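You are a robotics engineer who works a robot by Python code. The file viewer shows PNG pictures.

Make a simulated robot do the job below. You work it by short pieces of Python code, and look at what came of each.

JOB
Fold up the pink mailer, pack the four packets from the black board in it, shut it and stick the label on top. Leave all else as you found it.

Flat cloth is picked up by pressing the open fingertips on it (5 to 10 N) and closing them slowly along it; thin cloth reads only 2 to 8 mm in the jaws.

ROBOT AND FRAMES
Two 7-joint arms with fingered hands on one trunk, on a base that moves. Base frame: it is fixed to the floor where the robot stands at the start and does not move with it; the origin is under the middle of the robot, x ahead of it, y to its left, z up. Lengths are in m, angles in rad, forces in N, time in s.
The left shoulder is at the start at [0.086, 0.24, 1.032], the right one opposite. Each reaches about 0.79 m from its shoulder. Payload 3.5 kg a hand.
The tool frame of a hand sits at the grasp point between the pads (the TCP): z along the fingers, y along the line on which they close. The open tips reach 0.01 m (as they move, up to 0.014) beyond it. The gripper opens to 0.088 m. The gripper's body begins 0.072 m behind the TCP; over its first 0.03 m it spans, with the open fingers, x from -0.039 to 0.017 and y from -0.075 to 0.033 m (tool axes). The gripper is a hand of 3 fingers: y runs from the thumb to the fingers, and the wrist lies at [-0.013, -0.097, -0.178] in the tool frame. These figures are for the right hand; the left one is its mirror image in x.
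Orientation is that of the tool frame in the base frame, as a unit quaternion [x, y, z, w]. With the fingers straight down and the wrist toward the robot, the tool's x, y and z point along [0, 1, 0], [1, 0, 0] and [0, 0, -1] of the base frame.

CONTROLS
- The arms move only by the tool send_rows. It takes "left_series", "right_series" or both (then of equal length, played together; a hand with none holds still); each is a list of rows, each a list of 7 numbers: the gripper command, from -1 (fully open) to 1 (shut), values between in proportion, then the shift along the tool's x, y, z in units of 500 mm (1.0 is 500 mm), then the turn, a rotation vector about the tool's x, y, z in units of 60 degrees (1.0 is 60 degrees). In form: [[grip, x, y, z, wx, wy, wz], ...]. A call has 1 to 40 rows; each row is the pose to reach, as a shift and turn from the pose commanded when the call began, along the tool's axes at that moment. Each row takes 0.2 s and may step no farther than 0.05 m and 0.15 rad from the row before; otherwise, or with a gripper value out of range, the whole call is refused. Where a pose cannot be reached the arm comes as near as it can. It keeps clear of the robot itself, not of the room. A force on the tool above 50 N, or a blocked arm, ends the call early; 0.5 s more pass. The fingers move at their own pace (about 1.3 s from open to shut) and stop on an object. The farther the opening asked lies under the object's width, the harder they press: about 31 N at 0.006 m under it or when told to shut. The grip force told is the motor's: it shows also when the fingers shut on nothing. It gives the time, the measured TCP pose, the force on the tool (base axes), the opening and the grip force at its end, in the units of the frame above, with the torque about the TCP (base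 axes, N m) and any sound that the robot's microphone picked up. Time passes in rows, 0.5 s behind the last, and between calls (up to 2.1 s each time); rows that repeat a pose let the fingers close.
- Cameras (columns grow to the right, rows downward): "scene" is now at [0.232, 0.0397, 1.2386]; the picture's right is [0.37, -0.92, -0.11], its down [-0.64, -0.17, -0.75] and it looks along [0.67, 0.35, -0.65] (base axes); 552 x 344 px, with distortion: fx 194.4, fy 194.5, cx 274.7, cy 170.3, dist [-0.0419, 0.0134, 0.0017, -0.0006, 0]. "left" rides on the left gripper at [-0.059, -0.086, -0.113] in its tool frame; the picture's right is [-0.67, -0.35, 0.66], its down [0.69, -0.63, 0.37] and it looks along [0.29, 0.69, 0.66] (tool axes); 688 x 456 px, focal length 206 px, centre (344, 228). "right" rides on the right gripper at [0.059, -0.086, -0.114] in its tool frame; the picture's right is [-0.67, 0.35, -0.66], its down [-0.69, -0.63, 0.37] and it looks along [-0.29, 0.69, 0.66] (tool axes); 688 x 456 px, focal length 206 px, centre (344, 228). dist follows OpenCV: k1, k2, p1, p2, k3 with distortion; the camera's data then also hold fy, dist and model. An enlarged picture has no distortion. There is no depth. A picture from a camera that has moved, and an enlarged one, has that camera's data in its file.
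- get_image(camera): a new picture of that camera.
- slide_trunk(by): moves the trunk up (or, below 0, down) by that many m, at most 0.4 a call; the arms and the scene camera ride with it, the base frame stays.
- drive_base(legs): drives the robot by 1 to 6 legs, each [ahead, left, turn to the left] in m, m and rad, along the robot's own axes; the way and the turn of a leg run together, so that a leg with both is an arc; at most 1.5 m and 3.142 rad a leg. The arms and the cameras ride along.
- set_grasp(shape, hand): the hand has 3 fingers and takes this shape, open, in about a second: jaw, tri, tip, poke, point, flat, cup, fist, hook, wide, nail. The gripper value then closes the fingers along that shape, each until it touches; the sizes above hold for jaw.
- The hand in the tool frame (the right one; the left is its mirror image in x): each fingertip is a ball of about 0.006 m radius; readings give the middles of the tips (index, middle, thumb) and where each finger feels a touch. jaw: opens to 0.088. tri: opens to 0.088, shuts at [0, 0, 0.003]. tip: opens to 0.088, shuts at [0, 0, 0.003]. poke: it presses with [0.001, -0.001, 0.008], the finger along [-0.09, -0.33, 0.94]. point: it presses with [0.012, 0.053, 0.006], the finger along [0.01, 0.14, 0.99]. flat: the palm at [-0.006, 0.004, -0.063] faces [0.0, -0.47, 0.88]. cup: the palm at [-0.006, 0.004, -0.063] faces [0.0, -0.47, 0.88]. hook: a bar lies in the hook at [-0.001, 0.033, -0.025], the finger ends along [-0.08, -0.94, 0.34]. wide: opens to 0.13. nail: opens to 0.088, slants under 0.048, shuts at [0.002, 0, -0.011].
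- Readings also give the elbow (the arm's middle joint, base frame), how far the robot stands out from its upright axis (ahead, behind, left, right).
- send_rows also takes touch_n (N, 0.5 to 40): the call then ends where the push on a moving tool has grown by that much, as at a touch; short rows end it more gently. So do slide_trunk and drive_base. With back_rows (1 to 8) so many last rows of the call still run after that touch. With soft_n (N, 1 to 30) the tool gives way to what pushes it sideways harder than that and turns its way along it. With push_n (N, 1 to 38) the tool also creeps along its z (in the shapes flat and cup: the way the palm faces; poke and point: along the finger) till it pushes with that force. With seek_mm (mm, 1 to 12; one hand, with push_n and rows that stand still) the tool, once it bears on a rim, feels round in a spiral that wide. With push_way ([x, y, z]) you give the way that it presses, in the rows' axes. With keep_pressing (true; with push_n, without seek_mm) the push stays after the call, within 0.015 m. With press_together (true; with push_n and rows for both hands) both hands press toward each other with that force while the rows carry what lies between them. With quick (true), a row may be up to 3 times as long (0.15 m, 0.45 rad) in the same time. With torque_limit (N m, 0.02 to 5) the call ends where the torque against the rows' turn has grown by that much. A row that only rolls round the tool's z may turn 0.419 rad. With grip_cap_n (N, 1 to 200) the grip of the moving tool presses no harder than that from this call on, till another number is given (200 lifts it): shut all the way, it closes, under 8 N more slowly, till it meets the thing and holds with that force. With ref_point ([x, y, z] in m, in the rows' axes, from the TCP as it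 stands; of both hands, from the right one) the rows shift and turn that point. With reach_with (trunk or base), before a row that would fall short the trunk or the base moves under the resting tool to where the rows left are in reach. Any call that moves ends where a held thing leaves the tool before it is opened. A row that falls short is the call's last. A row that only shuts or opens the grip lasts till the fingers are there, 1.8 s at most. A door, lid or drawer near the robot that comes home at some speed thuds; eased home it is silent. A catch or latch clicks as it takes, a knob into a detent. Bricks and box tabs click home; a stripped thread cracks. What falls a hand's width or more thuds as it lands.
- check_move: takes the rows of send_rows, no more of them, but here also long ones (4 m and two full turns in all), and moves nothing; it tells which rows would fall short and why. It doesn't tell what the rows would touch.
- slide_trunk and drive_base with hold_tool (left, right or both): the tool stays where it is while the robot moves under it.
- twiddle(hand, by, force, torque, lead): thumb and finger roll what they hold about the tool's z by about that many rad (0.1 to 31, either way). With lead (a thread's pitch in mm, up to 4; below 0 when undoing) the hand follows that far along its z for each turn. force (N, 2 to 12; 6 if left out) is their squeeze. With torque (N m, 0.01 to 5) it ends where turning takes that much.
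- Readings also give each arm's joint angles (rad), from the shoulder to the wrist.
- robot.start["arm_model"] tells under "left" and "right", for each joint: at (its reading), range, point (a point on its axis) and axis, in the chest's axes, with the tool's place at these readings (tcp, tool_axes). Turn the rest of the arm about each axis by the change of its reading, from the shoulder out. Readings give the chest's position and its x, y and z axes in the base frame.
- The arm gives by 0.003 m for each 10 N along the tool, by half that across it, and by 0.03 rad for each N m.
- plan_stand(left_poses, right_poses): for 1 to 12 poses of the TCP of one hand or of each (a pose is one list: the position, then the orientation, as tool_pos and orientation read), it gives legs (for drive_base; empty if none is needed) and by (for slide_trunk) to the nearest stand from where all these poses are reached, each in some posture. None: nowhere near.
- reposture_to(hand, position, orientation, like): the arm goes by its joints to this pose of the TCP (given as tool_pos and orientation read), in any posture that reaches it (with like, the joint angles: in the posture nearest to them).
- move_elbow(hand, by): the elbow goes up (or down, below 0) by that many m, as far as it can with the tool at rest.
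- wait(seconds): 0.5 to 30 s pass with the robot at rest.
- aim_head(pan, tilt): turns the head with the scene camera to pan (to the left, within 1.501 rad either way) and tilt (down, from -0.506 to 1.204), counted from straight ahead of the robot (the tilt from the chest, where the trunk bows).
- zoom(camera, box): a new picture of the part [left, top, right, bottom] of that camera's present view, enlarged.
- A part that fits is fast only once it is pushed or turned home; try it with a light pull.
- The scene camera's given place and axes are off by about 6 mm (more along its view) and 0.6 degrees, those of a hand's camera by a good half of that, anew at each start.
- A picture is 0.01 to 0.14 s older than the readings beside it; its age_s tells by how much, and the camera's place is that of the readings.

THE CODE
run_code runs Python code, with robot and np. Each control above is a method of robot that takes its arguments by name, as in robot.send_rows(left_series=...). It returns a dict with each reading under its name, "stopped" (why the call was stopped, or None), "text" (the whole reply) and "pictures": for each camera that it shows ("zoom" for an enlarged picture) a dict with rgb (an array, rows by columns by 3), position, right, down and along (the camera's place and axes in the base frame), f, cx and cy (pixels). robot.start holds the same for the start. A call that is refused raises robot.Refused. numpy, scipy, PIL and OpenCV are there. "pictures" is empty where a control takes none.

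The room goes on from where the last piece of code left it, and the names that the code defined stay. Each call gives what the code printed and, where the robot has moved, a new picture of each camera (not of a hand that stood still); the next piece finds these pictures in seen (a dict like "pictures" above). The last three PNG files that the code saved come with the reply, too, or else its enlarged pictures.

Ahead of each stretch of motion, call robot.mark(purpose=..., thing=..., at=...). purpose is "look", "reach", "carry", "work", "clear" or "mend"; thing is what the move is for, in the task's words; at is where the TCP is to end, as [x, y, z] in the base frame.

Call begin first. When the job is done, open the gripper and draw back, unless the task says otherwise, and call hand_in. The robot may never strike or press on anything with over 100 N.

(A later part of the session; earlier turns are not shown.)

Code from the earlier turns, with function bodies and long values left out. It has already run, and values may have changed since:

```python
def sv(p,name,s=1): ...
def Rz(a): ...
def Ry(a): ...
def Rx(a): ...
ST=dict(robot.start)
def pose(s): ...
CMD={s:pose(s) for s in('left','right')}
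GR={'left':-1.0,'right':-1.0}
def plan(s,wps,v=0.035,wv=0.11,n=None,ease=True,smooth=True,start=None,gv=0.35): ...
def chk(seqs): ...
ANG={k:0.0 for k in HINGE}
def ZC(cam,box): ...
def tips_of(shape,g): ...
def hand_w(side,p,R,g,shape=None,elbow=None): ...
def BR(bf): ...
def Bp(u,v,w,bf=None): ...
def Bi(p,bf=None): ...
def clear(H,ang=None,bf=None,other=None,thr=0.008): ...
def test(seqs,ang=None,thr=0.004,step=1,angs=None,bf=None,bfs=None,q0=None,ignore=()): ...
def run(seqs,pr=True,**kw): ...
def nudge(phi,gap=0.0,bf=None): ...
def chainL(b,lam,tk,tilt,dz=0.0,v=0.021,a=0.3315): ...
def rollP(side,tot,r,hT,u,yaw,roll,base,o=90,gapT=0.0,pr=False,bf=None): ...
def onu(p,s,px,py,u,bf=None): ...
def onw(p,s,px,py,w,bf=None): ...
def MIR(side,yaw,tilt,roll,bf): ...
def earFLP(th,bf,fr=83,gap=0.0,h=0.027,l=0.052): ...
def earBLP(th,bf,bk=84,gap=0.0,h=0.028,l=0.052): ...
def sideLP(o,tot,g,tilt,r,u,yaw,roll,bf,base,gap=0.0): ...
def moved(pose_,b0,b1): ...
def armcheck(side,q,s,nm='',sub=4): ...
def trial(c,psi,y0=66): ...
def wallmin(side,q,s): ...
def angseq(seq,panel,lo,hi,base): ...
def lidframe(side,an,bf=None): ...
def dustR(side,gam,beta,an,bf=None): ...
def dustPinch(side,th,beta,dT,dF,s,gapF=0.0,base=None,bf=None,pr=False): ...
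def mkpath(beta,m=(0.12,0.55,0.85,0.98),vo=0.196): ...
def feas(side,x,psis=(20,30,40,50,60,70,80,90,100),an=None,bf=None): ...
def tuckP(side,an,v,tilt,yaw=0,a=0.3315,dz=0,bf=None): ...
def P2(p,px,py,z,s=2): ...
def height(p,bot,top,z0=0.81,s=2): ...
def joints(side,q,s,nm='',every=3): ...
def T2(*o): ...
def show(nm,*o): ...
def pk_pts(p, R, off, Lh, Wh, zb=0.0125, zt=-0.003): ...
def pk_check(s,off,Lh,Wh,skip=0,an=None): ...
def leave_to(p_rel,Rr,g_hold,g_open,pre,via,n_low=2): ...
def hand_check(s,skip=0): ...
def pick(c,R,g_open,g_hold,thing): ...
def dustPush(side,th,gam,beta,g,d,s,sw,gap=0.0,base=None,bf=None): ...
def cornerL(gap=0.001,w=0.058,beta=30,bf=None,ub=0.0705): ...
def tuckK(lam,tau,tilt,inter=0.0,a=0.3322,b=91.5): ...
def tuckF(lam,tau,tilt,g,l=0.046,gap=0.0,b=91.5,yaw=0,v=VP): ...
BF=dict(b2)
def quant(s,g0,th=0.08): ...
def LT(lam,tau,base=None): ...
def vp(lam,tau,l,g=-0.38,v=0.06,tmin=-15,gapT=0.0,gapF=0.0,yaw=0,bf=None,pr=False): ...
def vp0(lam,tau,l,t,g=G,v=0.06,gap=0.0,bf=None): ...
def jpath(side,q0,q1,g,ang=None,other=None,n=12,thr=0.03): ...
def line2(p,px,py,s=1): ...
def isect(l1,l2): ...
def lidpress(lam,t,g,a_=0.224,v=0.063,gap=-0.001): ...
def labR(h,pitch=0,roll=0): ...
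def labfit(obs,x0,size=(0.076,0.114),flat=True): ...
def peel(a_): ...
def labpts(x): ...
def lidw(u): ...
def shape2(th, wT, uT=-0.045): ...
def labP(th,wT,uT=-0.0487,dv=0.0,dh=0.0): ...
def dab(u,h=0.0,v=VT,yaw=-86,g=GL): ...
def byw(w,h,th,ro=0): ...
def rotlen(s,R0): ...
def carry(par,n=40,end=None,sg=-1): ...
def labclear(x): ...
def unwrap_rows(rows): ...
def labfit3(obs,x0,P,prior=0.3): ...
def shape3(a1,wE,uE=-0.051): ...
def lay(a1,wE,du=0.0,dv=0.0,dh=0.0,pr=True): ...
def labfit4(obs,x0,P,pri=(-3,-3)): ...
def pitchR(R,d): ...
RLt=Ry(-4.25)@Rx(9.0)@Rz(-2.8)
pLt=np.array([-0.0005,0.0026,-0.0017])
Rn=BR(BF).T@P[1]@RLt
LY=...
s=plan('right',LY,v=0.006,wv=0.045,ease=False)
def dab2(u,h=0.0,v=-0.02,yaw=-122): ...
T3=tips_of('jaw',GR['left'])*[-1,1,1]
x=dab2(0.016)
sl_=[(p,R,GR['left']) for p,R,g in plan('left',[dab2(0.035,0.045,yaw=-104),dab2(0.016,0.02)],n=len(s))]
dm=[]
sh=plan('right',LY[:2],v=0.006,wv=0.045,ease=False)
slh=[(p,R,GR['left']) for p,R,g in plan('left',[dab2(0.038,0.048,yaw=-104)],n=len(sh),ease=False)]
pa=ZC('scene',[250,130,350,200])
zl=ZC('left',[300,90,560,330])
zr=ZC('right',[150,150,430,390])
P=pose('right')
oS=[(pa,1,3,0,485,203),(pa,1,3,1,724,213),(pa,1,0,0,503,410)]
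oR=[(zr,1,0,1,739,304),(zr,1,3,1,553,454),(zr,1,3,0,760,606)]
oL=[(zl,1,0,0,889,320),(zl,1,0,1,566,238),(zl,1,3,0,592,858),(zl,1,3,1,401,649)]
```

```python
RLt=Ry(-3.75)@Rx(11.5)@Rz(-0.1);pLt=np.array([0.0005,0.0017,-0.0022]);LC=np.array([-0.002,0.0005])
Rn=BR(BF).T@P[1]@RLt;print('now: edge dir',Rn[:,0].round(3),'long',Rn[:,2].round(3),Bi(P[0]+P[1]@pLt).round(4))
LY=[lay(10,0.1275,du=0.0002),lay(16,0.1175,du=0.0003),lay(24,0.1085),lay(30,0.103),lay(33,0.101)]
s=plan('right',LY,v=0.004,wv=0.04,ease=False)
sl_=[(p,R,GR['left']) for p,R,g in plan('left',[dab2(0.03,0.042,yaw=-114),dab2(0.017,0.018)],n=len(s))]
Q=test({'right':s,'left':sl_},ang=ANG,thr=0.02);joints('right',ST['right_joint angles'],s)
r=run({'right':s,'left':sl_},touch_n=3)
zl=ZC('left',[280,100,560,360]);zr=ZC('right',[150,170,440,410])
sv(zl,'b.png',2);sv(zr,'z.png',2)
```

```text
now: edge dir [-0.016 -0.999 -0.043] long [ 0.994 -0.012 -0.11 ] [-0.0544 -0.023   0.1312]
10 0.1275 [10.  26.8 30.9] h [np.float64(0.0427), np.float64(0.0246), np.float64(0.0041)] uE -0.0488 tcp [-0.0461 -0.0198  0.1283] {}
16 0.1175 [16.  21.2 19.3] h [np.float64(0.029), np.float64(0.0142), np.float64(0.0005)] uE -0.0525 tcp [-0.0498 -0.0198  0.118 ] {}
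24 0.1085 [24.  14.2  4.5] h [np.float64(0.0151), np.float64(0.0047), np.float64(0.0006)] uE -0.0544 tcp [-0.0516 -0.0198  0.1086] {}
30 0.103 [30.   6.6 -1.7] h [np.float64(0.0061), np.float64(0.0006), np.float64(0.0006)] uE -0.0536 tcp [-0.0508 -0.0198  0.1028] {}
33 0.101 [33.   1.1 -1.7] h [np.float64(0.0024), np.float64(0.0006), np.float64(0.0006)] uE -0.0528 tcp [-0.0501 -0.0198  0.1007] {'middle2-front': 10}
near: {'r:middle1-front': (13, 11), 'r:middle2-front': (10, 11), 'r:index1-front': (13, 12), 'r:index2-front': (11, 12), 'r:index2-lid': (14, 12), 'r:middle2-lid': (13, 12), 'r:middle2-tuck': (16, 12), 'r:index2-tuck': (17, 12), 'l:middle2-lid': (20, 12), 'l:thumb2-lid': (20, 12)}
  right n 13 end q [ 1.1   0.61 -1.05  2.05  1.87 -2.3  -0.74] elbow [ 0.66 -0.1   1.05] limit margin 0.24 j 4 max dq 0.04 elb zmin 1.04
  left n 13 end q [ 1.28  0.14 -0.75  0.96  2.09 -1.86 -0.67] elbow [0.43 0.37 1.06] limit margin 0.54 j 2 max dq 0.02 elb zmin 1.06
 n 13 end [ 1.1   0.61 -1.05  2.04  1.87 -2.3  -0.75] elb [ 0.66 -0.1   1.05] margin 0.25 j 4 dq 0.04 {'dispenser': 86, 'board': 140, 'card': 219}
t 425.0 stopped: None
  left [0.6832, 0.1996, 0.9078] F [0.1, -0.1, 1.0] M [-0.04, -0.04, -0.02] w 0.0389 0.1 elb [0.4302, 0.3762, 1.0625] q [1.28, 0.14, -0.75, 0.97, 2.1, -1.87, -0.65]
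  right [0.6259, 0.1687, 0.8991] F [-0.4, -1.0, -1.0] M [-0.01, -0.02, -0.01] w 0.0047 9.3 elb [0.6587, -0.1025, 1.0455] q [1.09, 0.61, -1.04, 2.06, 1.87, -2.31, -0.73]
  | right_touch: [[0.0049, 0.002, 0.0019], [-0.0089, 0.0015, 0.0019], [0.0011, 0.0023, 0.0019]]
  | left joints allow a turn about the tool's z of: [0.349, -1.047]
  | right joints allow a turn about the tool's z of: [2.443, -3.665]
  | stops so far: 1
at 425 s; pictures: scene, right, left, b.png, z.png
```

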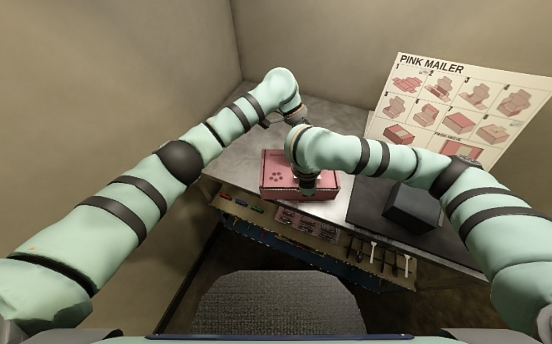

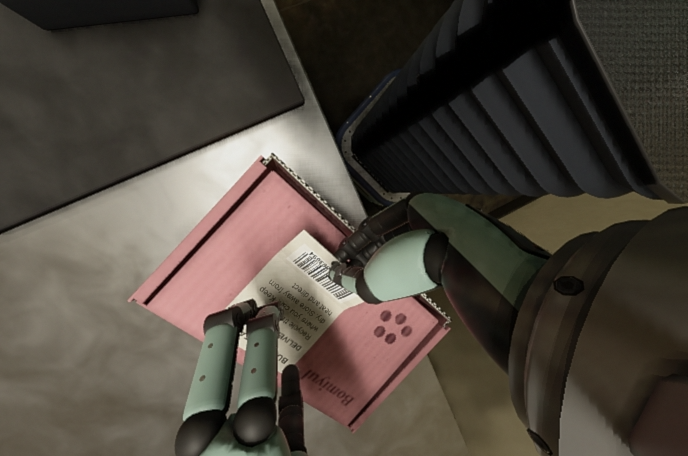

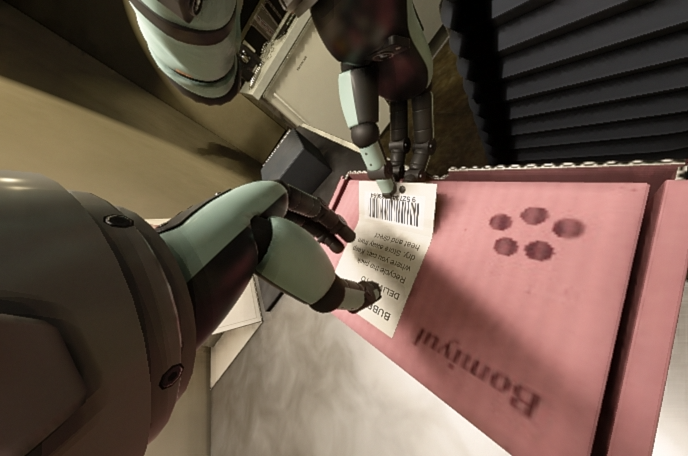

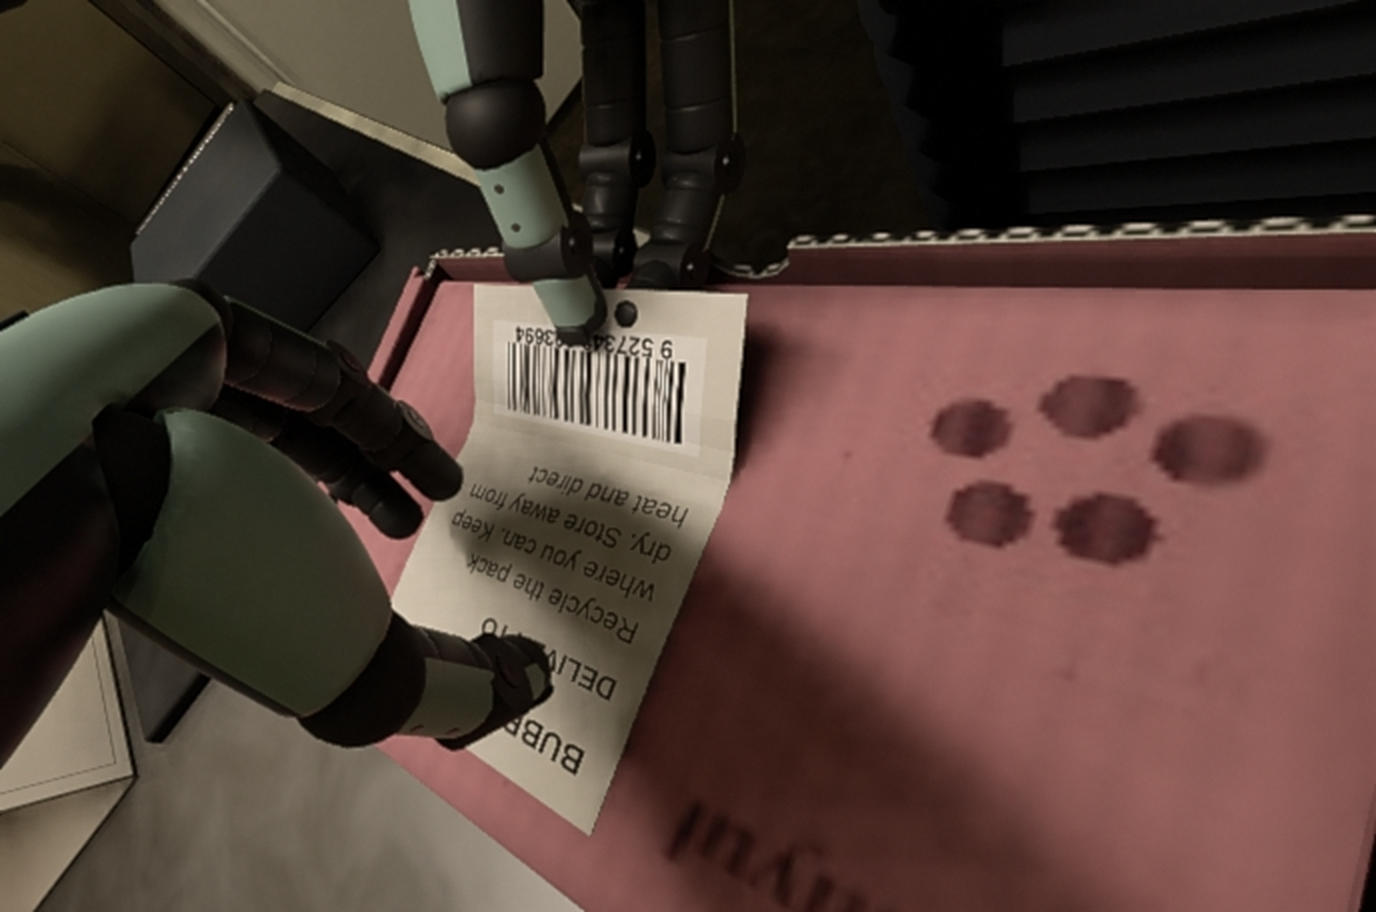

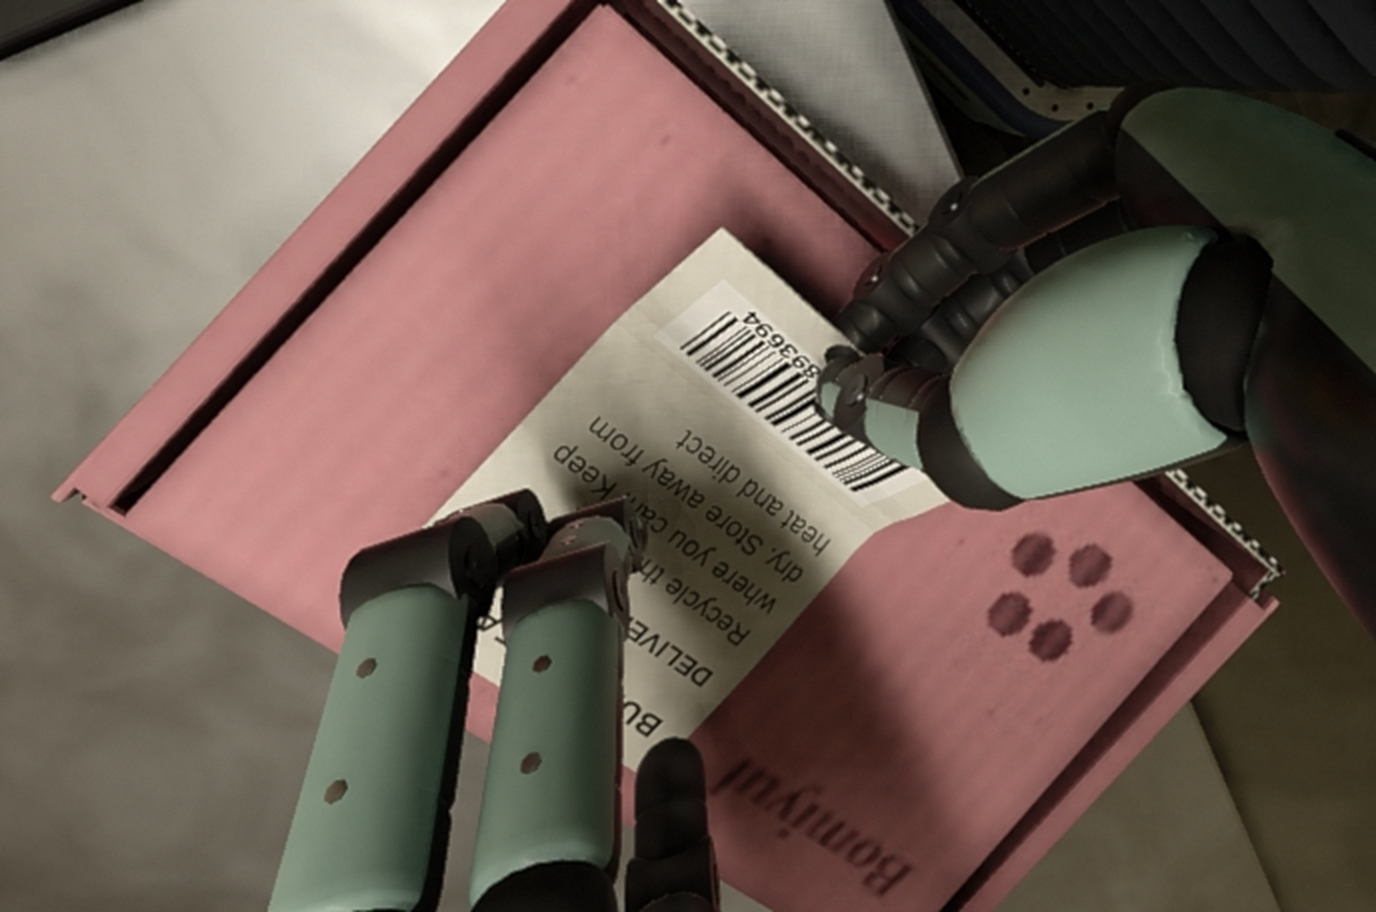

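```python
o={k:Bi(P2(zr,*q,z_)) for k,(q,z_) in {'lidBR':((124,514),.8807),'lidFR':((606,3),.8767),'lidFL':((1231,574),.8767),'far edge a':((473,673),.881),'far edge b':((630,771),.881),'right edge a':((425,526),.8803),'right edge b':((600,340),.879),'left edge a':((697,735),.8805),'left edge b':((850,560),.879)}.items()}
for k,v in o.items(): print(k,v.round(4))
for k,(q,z_) in {'fl':((590,835),.881),'back a':((400,765),.8807),'back b':((580,908),.8807),'left edge':((722,503),.879)}.items(): print('L',k,Bi(P2(zl,*q,z_)).round(4))
mb=o['lidBR'][0]-o['far edge a'][0];vc=(o['right edge a'][1]+o['left edge a'][1])/2;print(mb,vc)
assert 0.006<mb<0.015 and abs(vc+0.0205)<0.005
g=GR['left']
s=[(p,R,g) for p,R,_ in plan('left',[dab2(0.016,0.0015)],v=0.005,ease=False)]
robot.mark(purpose='work',thing='label (press it onto the lid)',at=[float(x) for x in dab2(0.016)[0]])
r=run({'left':s},pr=False,touch_n=4)
p,R=CMD['left'];r=run({'left':[(p,R,g)]*7},push_n=12,keep_pressing=True)
print(Bi(pose('left')[0]).round(4))
zl=ZC('left',[280,100,560,360]);sv(zl,'b.png',2)
```

```text
lidBR [ 0.0618 -0.1026  0.0807]
lidFR [-0.0717 -0.1023  0.0767]
lidFL [-0.0719  0.1006  0.0767]
far edge a [ 0.052 -0.031  0.081]
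far edge b [0.0521 0.0113 0.081 ]
right edge a [ 0.0319 -0.0594  0.0803]
right edge b [-0.0197 -0.0589  0.079 ]
left edge a [0.0372 0.0177 0.0805]
left edge b [-0.0153  0.0168  0.079 ]
L fl [0.0535 0.014  0.081 ]
L back a [ 0.066  -0.0368  0.0807]
L back b [0.0658 0.017  0.0807]
L left edge [-0.017   0.0145  0.079 ]
0.009774245112897269 -0.020837467246951305
t 428.0 stopped: None
  left [0.6834, 0.1987, 0.8885] F [-0.9, 0.0, 13.4] M [0.22, 0.0, 0.03] w 0.0321 1.1 elb [0.4282, 0.3703, 1.057] q [1.26, 0.12, -0.76, 0.94, 2.05, -1.84, -0.7]
  right [0.6258, 0.1687, 0.8992] F [0.9, 0.0, -1.6] M [0.01, -0.02, 0.01] w 0.0047 9.3 elb [0.6572, -0.1026, 1.0465] q [1.09, 0.61, -1.04, 2.06, 1.86, -2.31, -0.74]
  | left_mean force: [0.34, 0.62, 10.31]
  | left_still pressing with: 12
  | left_touch: [[-0.0065, 0.0223, 0.0101], [0.0127, 0.0201, 0.009], [-0.0027, -0.0237, 0.0089]]
  | right_mean force: [1.2, -0.19, -0.83]
  | right_touch: [[0.0057, 0.0017, 0.0023], [-0.0088, 0.0013, 0.0021], [0.0005, 0.0012, 0.0011]]
  | left joints allow a turn about the tool's z of: [0.349, -1.222]
  | stops so far: 1
[ 0.0153 -0.0194  0.0885]
at 428 s; pictures: scene, left, b.png
```

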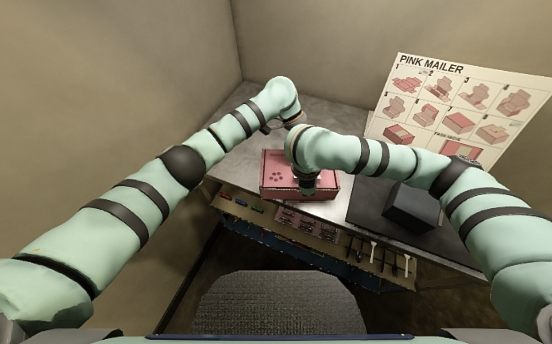

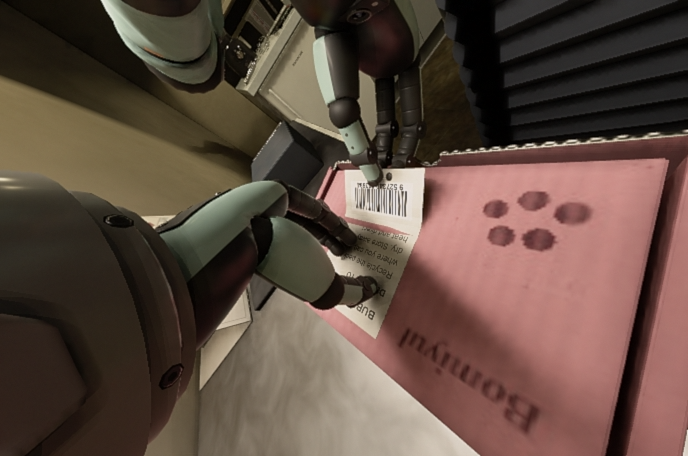

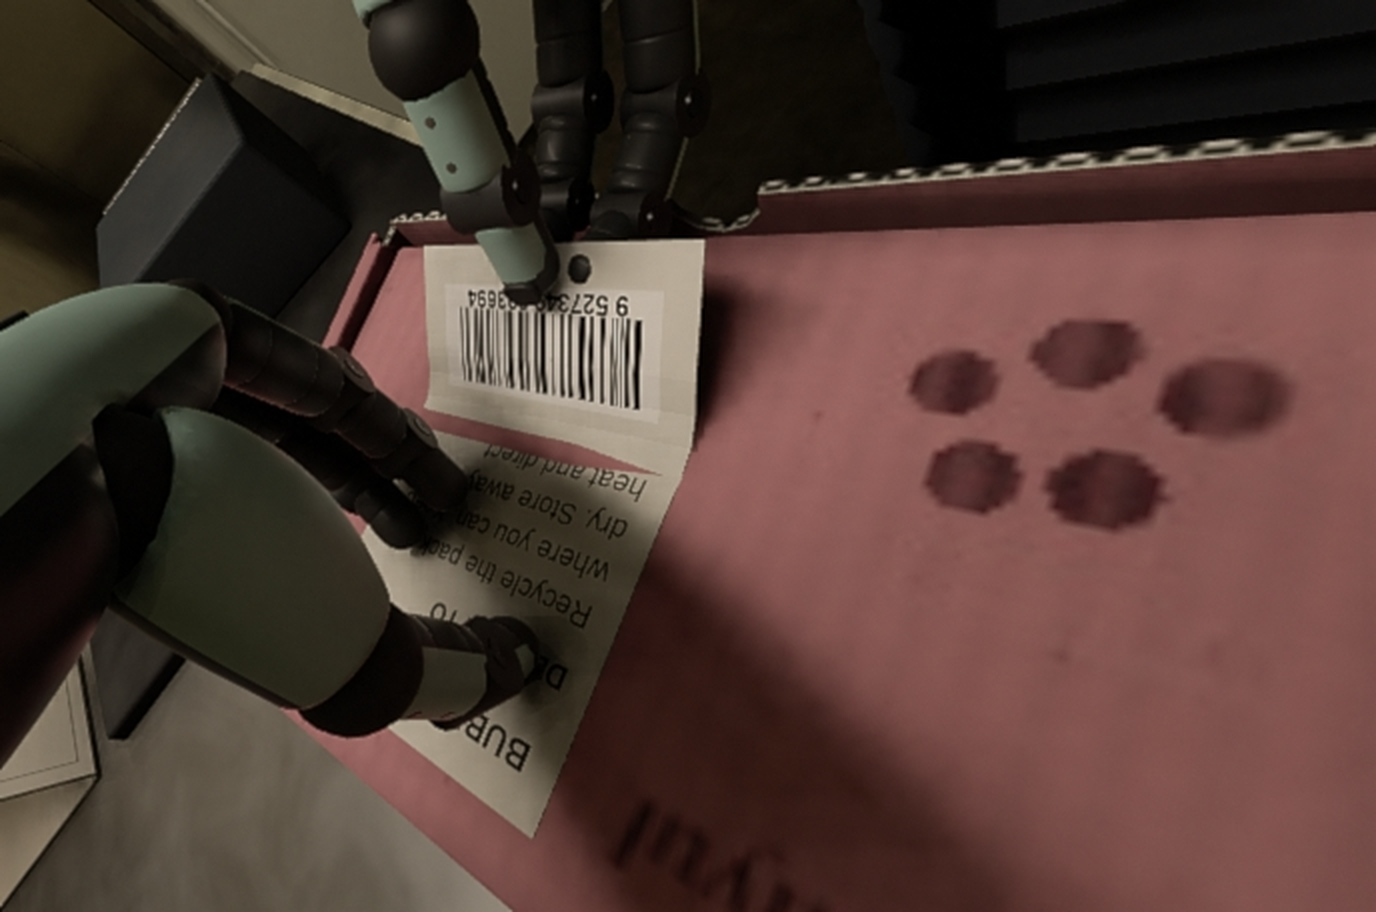

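```python
p,R=CMD['right'];print(ST['right_fingertips'],(pose('right')[0]-p).round(4))
y0=np.mean([ST['right_fingertips'][0][1],ST['right_fingertips'][1][1]])
seg=BR(BF)@np.array([np.cos(np.radians(33)),0,-np.sin(np.radians(33))])
s=[(p-R[:,1]*(0.0131-y0)*t+seg*0.001*t,R,g) for t,g in[(0.35,0.82),(0.7,0.74),(1,0.66),(1,0.66),(1,0.66)]]
robot.mark(purpose='clear',thing='label',at=[float(x) for x in s[-1][0]])
r=run({'right':s})
print([l for l in r['text'].split('\n') if 'right_fingertips' in l])
zl=ZC('left',[340,120,490,240]);z2=ZC('right',[280,205,400,305]);sv(zl,'b.png',2);sv(z2,'z.png',2)
```

```text
[[0.0045, 0.0064, 0.0023], [-0.0089, 0.0065, 0.0028], [0.0019, -0.0024, 0.0014]] [ 0.0005 -0.     -0.0015]
t 430.2 stopped: None
  left [0.6832, 0.1984, 0.8882] F [0.6, -0.2, 11.0] M [0.13, 0.0, 0.0] w 0.0354 0.9 elb [0.4236, 0.3695, 1.0566] q [1.26, 0.12, -0.76, 0.94, 2.05, -1.83, -0.71]
  right [0.6304, 0.1698, 0.9039] F [-0.6, -0.5, 1.4] M [-0.01, 0.01, 0.01] w 0.0135 0.1 elb [0.6594, -0.1061, 1.0483] q [1.1, 0.61, -1.03, 2.05, 1.87, -2.31, -0.75]
  | left_mean force: [0.85, -0.41, 10.99]
  | left_still pressing with: 12
  | left_touch: [[-0.0078, 0.0249, 0.01], [0.0124, 0.0192, 0.009], [-0.0027, -0.0232, 0.009]]
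  | right_mean force: [-0.73, 0.3, 0.31]
  | right_touch: [[0.0042, 0.0057, 0.0026], -, -]
  | right joints allow a turn about the tool's z of: [2.443, -3.665]
  | stops so far: 1
['right_fingertips: [[0.0045, 0.0103, 0.0029], [-0.0098, 0.0116, 0.0027], [-0.0002, -0.0071, 0.0005]]']
at 430 s; pictures: scene, right, left, b.png, z.png
```

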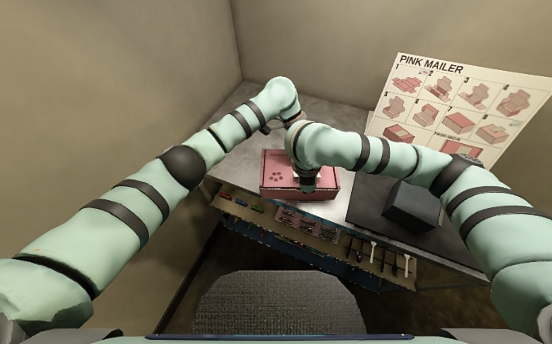

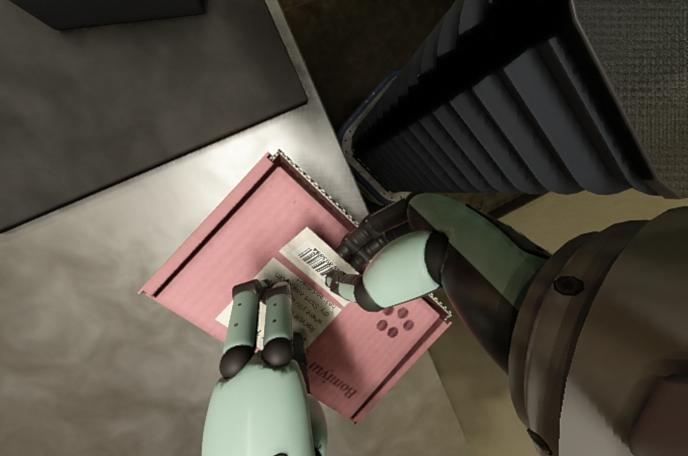

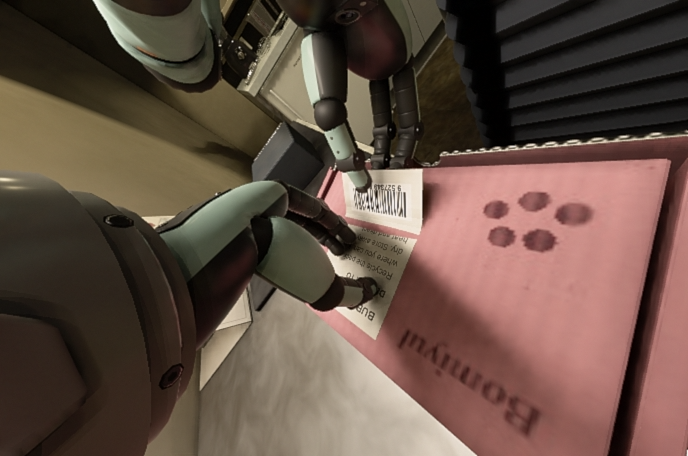

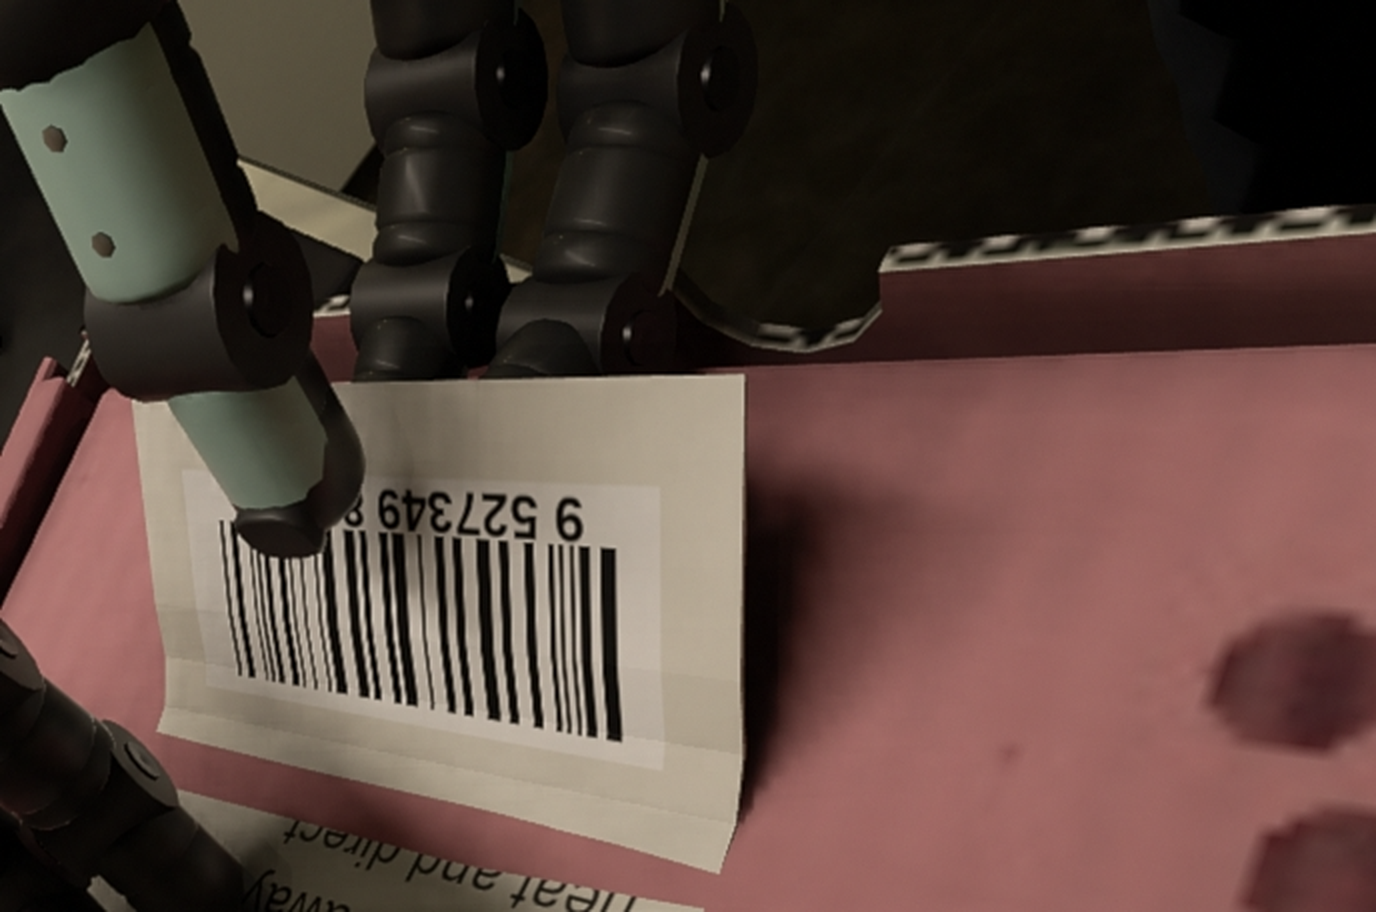

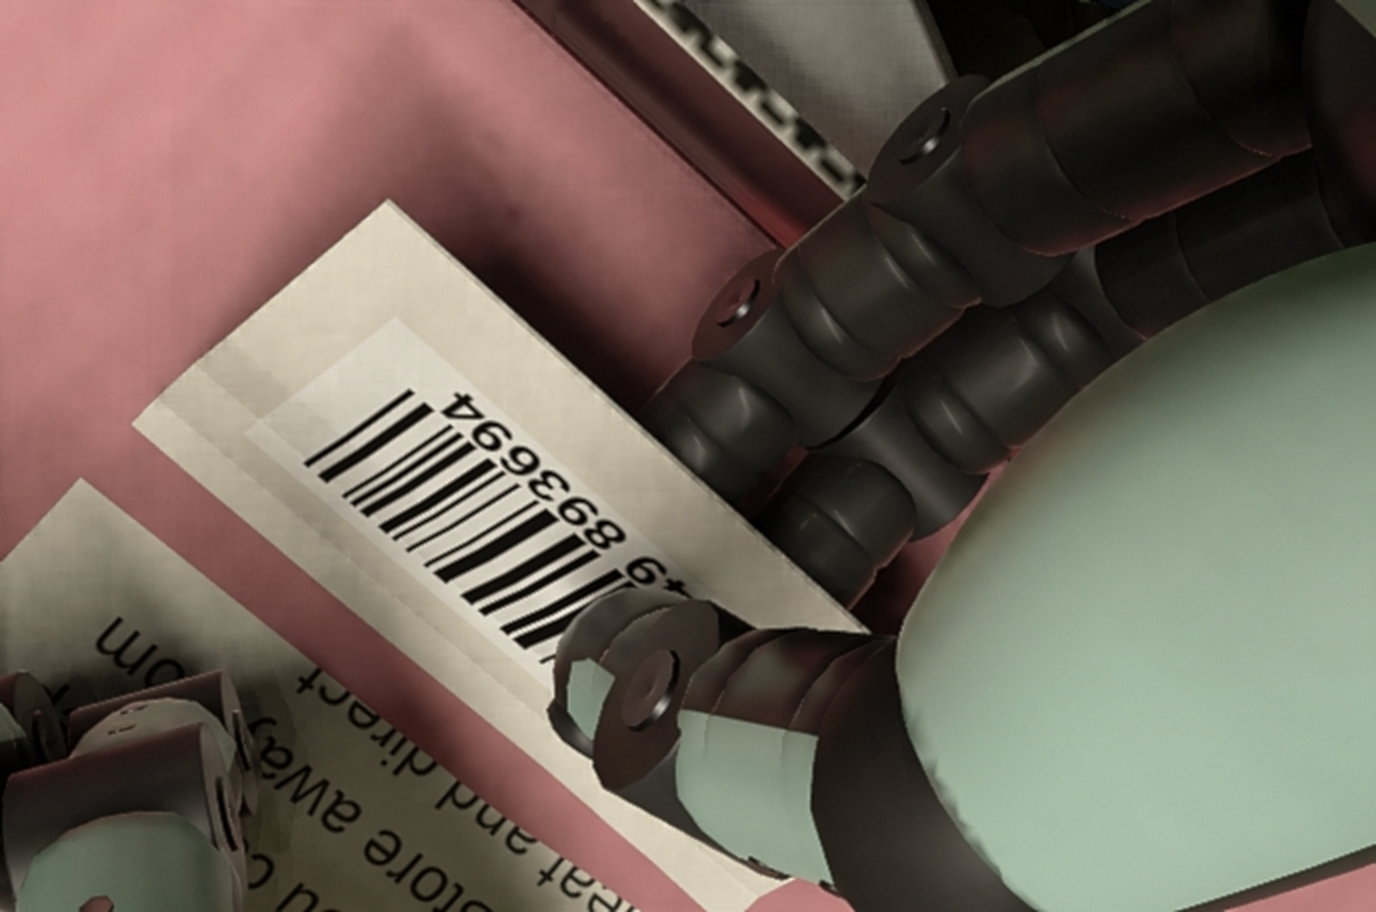

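```python
p,R=CMD['right'];du=BR(BF)[:,0]
s=[(p-du*d+[0,0,h],R,0.55) for d,h in[(0.001,0.0008),(0.002,0.0015),(0.004,0.002),(0.006,0.002),(0.008,0.002),(0.011,0.002),(0.014,0.003),(0.018,0.004),(0.022,0.006)]]
for x in s[::2]: print(clear(hand_w('right',*x),ANG,thr=0.01))
r=run({'right':s},touch_n=2.5)
print([l for l in r['text'].split('\n') if 'right_fingertips' in l])
zl=ZC('left',[280,100,560,360]);zr=ZC('right',[130,170,440,420]);sv(zl,'b.png',2);sv(zr,'z.png',2)
```

```text
{'middle2-front': 9}
{'middle2-front': 10}
{'middle2-front': 9}
{'middle2-front': 9}
{}
t 432.4 stopped: None
  left [0.6832, 0.1984, 0.8882] F [1.0, 0.2, 11.2] M [0.09, -0.04, -0.01] w 0.0356 0.7 elb [0.4236, 0.3695, 1.0566] q [1.26, 0.12, -0.76, 0.94, 2.05, -1.83, -0.71]
  right [0.6108, 0.1605, 0.9103] F [-1.1, 0.1, -0.6] M [-0.03, 0.02, 0.0] w 0.0189 0.0 elb [0.6633, -0.1029, 1.0585] q [1.13, 0.64, -1.08, 2.13, 1.91, -2.3, -0.66]
  | left_still pressing with: 12
  | left_touch: [[-0.0082, 0.0254, 0.0094], [0.0123, 0.0217, 0.0081], [-0.0031, -0.0238, 0.0093]]
  | right joints allow a turn about the tool's z of: [2.618, -3.665]
  | stops so far: 1
['right_fingertips: [[0.0048, 0.0159, 0.0036], [-0.0092, 0.0159, 0.0022], [-0.0001, -0.0159, 0.0029]]']
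at 432 s; pictures: scene, right, b.png, z.png
```

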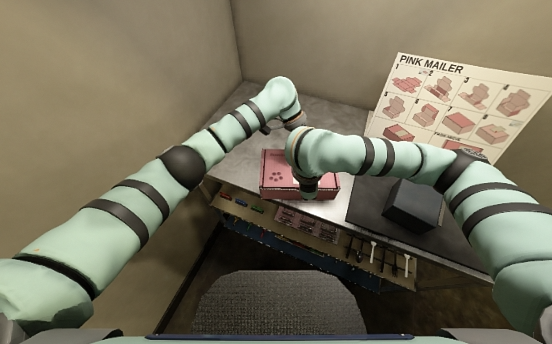

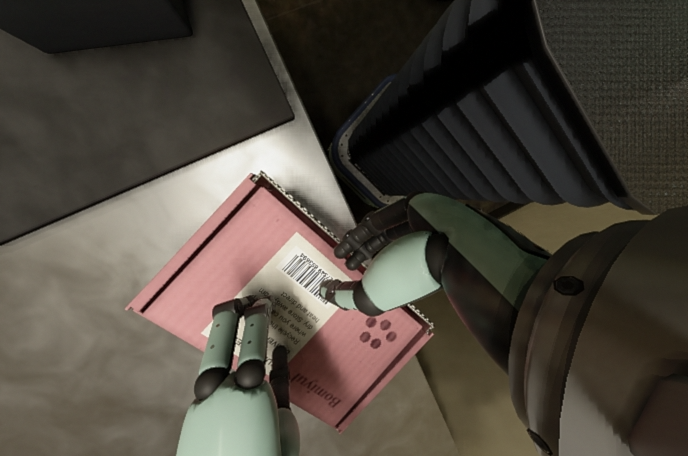

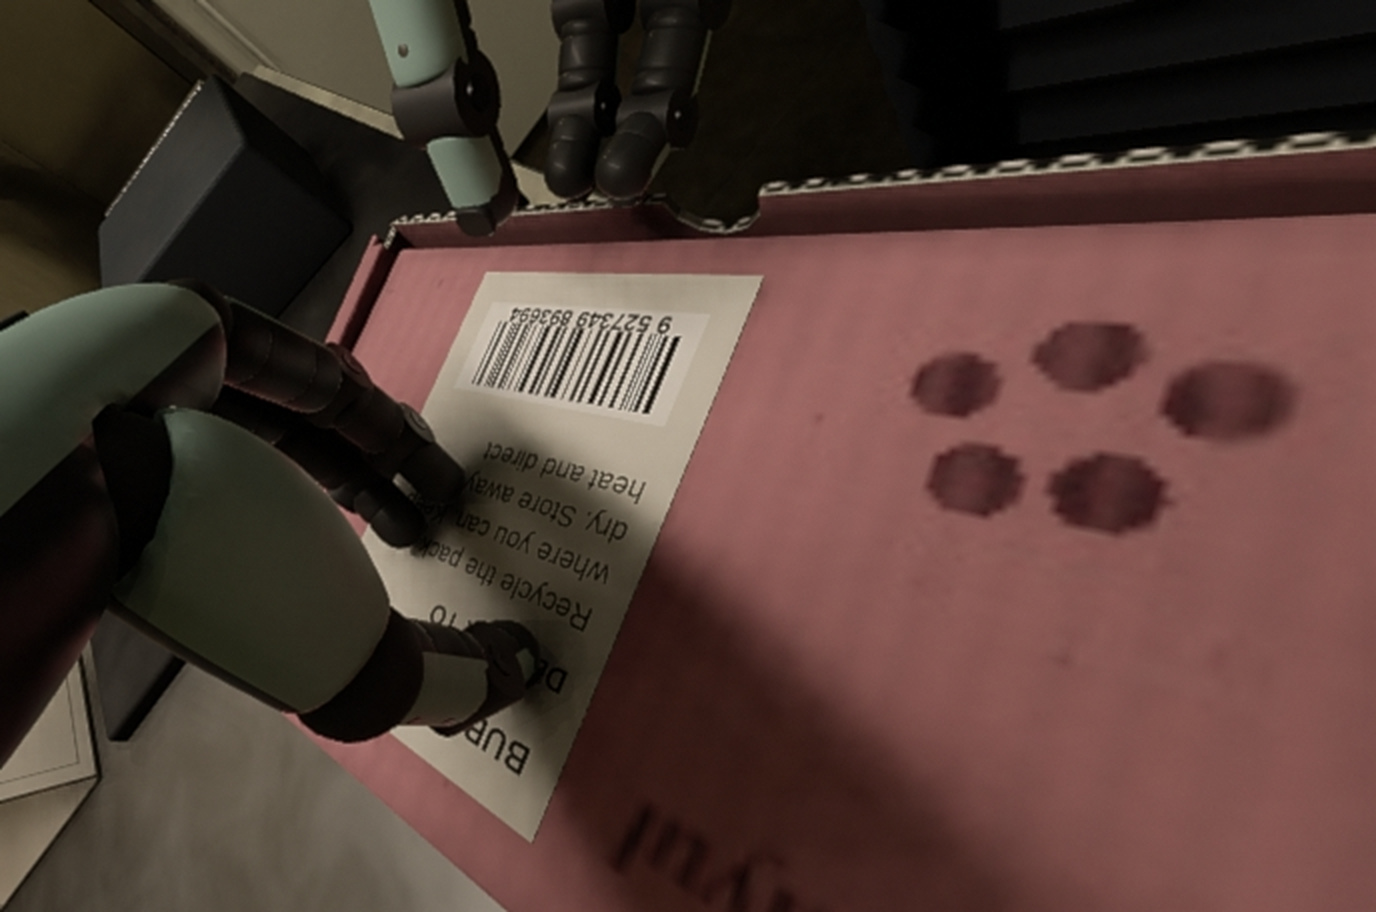

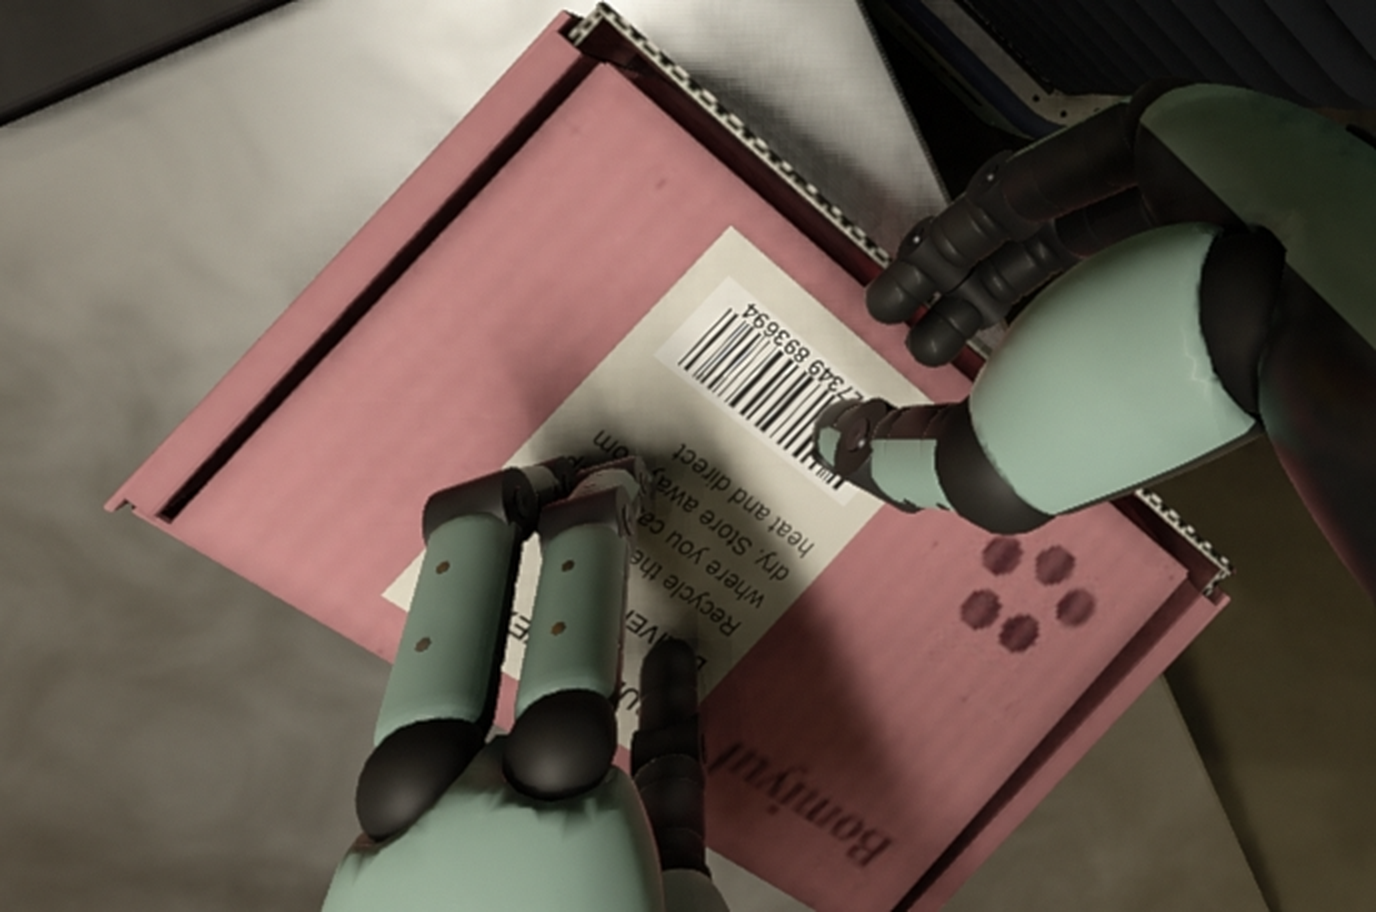

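```python
for k,(q,z_) in {'lidBR':((169,523),.8807),'lidFR':((607,62),.8767),'lidFL':((1188,575),.8767),'fr':((381,597),.881),'nr':((731,226),.8775)}.items(): print(k,Bi(P2(zr,*q,z_)).round(4))
p,R=CMD['right'];HB=BF['yaw']-1.8
out=plan('right',[(p-du*0.006+BR(BF)@[0,-0.035,0.035],R,0.55),(Bp(-0.07,-0.135,0.175),labR(HB+8,42),0.0),(np.array([0.71,0.0,1.0]),labR(HB+12,36),-0.6)],v=0.028,wv=0.08,gv=1)
out=[(a_,b_,0.55 if i<2 else max(-0.9,0.55-0.25*(i-1))) for i,(a_,b_,g) in enumerate(out)]
g=GR['left'];pl_,Rl_=pose('left')[0],CMD['left'][1]
sl_=[(p_,R_,g) for p_,R_,_ in plan('left',[(pl_+[0,0,0.012],Rl_,g),dab2(-0.012,0.018,yaw=-106),dab2(-0.041,0.012,yaw=-92)],n=len(out))]
Q=test({'right':out,'left':sl_},ang=ANG,thr=0.012);joints('right',ST['right_joint angles'],out);armcheck('left',np.array(ST['left_joint angles']),sl_)
r=chk({'right':out,'left':sl_});assert 'every row' in r['text']
print(len(out),[round(float(Bi(x[0])[2]),3) for x in sl_],[round(float(Bi(x[0])[0]),3) for x in sl_],Bi(CMD['left'][0]).round(4))
```

```text
lidBR [ 0.0621 -0.101   0.0807]
lidFR [-0.0726 -0.1001  0.0767]
lidFL [-0.0719  0.1046  0.0767]
fr [ 0.0517 -0.0577  0.081 ]
nr [-0.0631 -0.0565  0.0775]
near: {'l:index2-lid': (5, 0), 'l:middle2-lid': (4, 0), 'l:thumb2-lid': (4, 0)}
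  right n 10 end q [ 0.63  1.23 -0.3   2.39  2.03 -2.15 -1.48] elbow [ 0.62 -0.32  1.09] limit margin 0.1 j 4 max dq 0.15 elb zmin 1.07
  left n 10 end q [ 1.05  0.32 -0.84  1.59  1.66 -1.53  0.01] elbow [0.37 0.42 1.01] limit margin 0.52 j 2 max dq 0.1 elb zmin 1.01
 n 10 end [ 0.63  1.22 -0.3   2.39  2.02 -2.15 -1.48] elb [ 0.62 -0.31  1.09] margin 0.1 j 4 dq 0.15 {'dispenser': 80, 'board': 114, 'card': 203}
    [ 1.04  0.31 -0.83  1.59  1.66 -1.53 -0.01] elb [0.37 0.42 1.01] margin 0.52 2 wall (np.float64(0.151), 'forearm', 9) table 0.184 dq 0.1
check: 10 every row is in reach
left fingertips at the last pose, as now bent (base frame): [[0.638, 0.15, 0.898], [0.65, 0.158, 0.898], [0.623, 0.194, 0.899]]
right fingertips at the last pose, as now bent (base frame): [[0.707, -0.009, 0.985], [0.699, 0.002, 0.985], [0.719, 0.006, 1.011]]
10 [0.091, 0.101, 0.104, 0.105, 0.106, 0.106, 0.105, 0.103, 0.1, 0.099] [0.016, 0.014, 0.009, 0.002, -0.007, -0.015, -0.022, -0.03, -0.038, -0.041] [ 0.0157 -0.0196  0.0818]
at 432 s; pictures: scene
```

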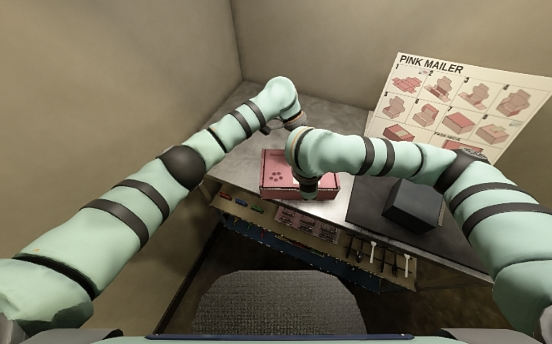

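```python
robot.mark(purpose='clear',thing='label',at=[float(x) for x in out[-1][0]])
g=GR['left'];s_dn=[(p_,R_,g) for p_,R_,_ in [dab2(-0.041,h,yaw=-92) for h in(0.007,0.003)]]
r=run({'right':out,'left':sl_+s_dn},grip_cap_n=200)
pa=ZC('scene',[245,130,355,205]);sv(pa,'a.png',2)
robot.mark(purpose='work',thing='label (press it onto the lid)',at=[float(x) for x in dab2(-0.041,0,yaw=-92)[0]])
p,R=CMD['left'];r=run({'left':[(p,R,g)]*8},push_n=11)
print(Bi(pose('left')[0]).round(4))
pa=ZC('scene',[245,130,355,205]);zl=ZC('left',[260,100,600,400]);sv(pa,'c.png',2);sv(zl,'b.png',2)
```

```text
t 436.0 stopped: None
  left [0.6326, 0.1741, 0.893] F [-0.2, 0.0, 0.5] M [0.02, 0.0, -0.02] w 0.0377 0.0 elb [0.3678, 0.4244, 1.0056] q [1.04, 0.32, -0.84, 1.59, 1.66, -1.52, -0.01]
  right [0.7098, -0.0013, 1.0] F [-0.9, 0.8, -0.1] M [-0.04, 0.02, 0.01] w 0.0788 0.0 elb [0.6145, -0.3151, 1.0867] q [0.61, 1.21, -0.28, 2.4, 2.02, -2.17, -1.47]
  | left joints allow a turn about the tool's z of: [4.014, -1.92]
  | right joints allow a turn about the tool's z of: [2.967, -0.698]
  | stops so far: 1
t 437.9 stopped: None
  left [0.6329, 0.1718, 0.8872] F [0.1, 0.3, 12.0] M [0.03, -0.06, -0.02] w 0.0373 0.0 elb [0.3698, 0.4241, 1.0067] q [1.03, 0.31, -0.84, 1.58, 1.65, -1.51, -0.03]
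  right [0.7095, -0.0011, 1.0003] F [-0.8, -0.8, 0.2] M [-0.01, -0.01, -0.03] w 0.0788 0.0 elb [0.6168, -0.3137, 1.0871] q [0.61, 1.21, -0.28, 2.4, 2.02, -2.17, -1.47]
  | left_mean force: [0.36, 0.46, 9.14]
  | left_touch: [-, [0.0135, 0.0235, 0.0087], [-0.0022, -0.0283, 0.0103]]
  | right_mean force: [-0.1, -0.1, -0.03]
  | left joints allow a turn about the tool's z of: [1.92, -1.92]
  | stops so far: 1
[-0.0419 -0.0205  0.0872]
at 438 s; pictures: scene, right, left, a.png, c.png, b.png
```

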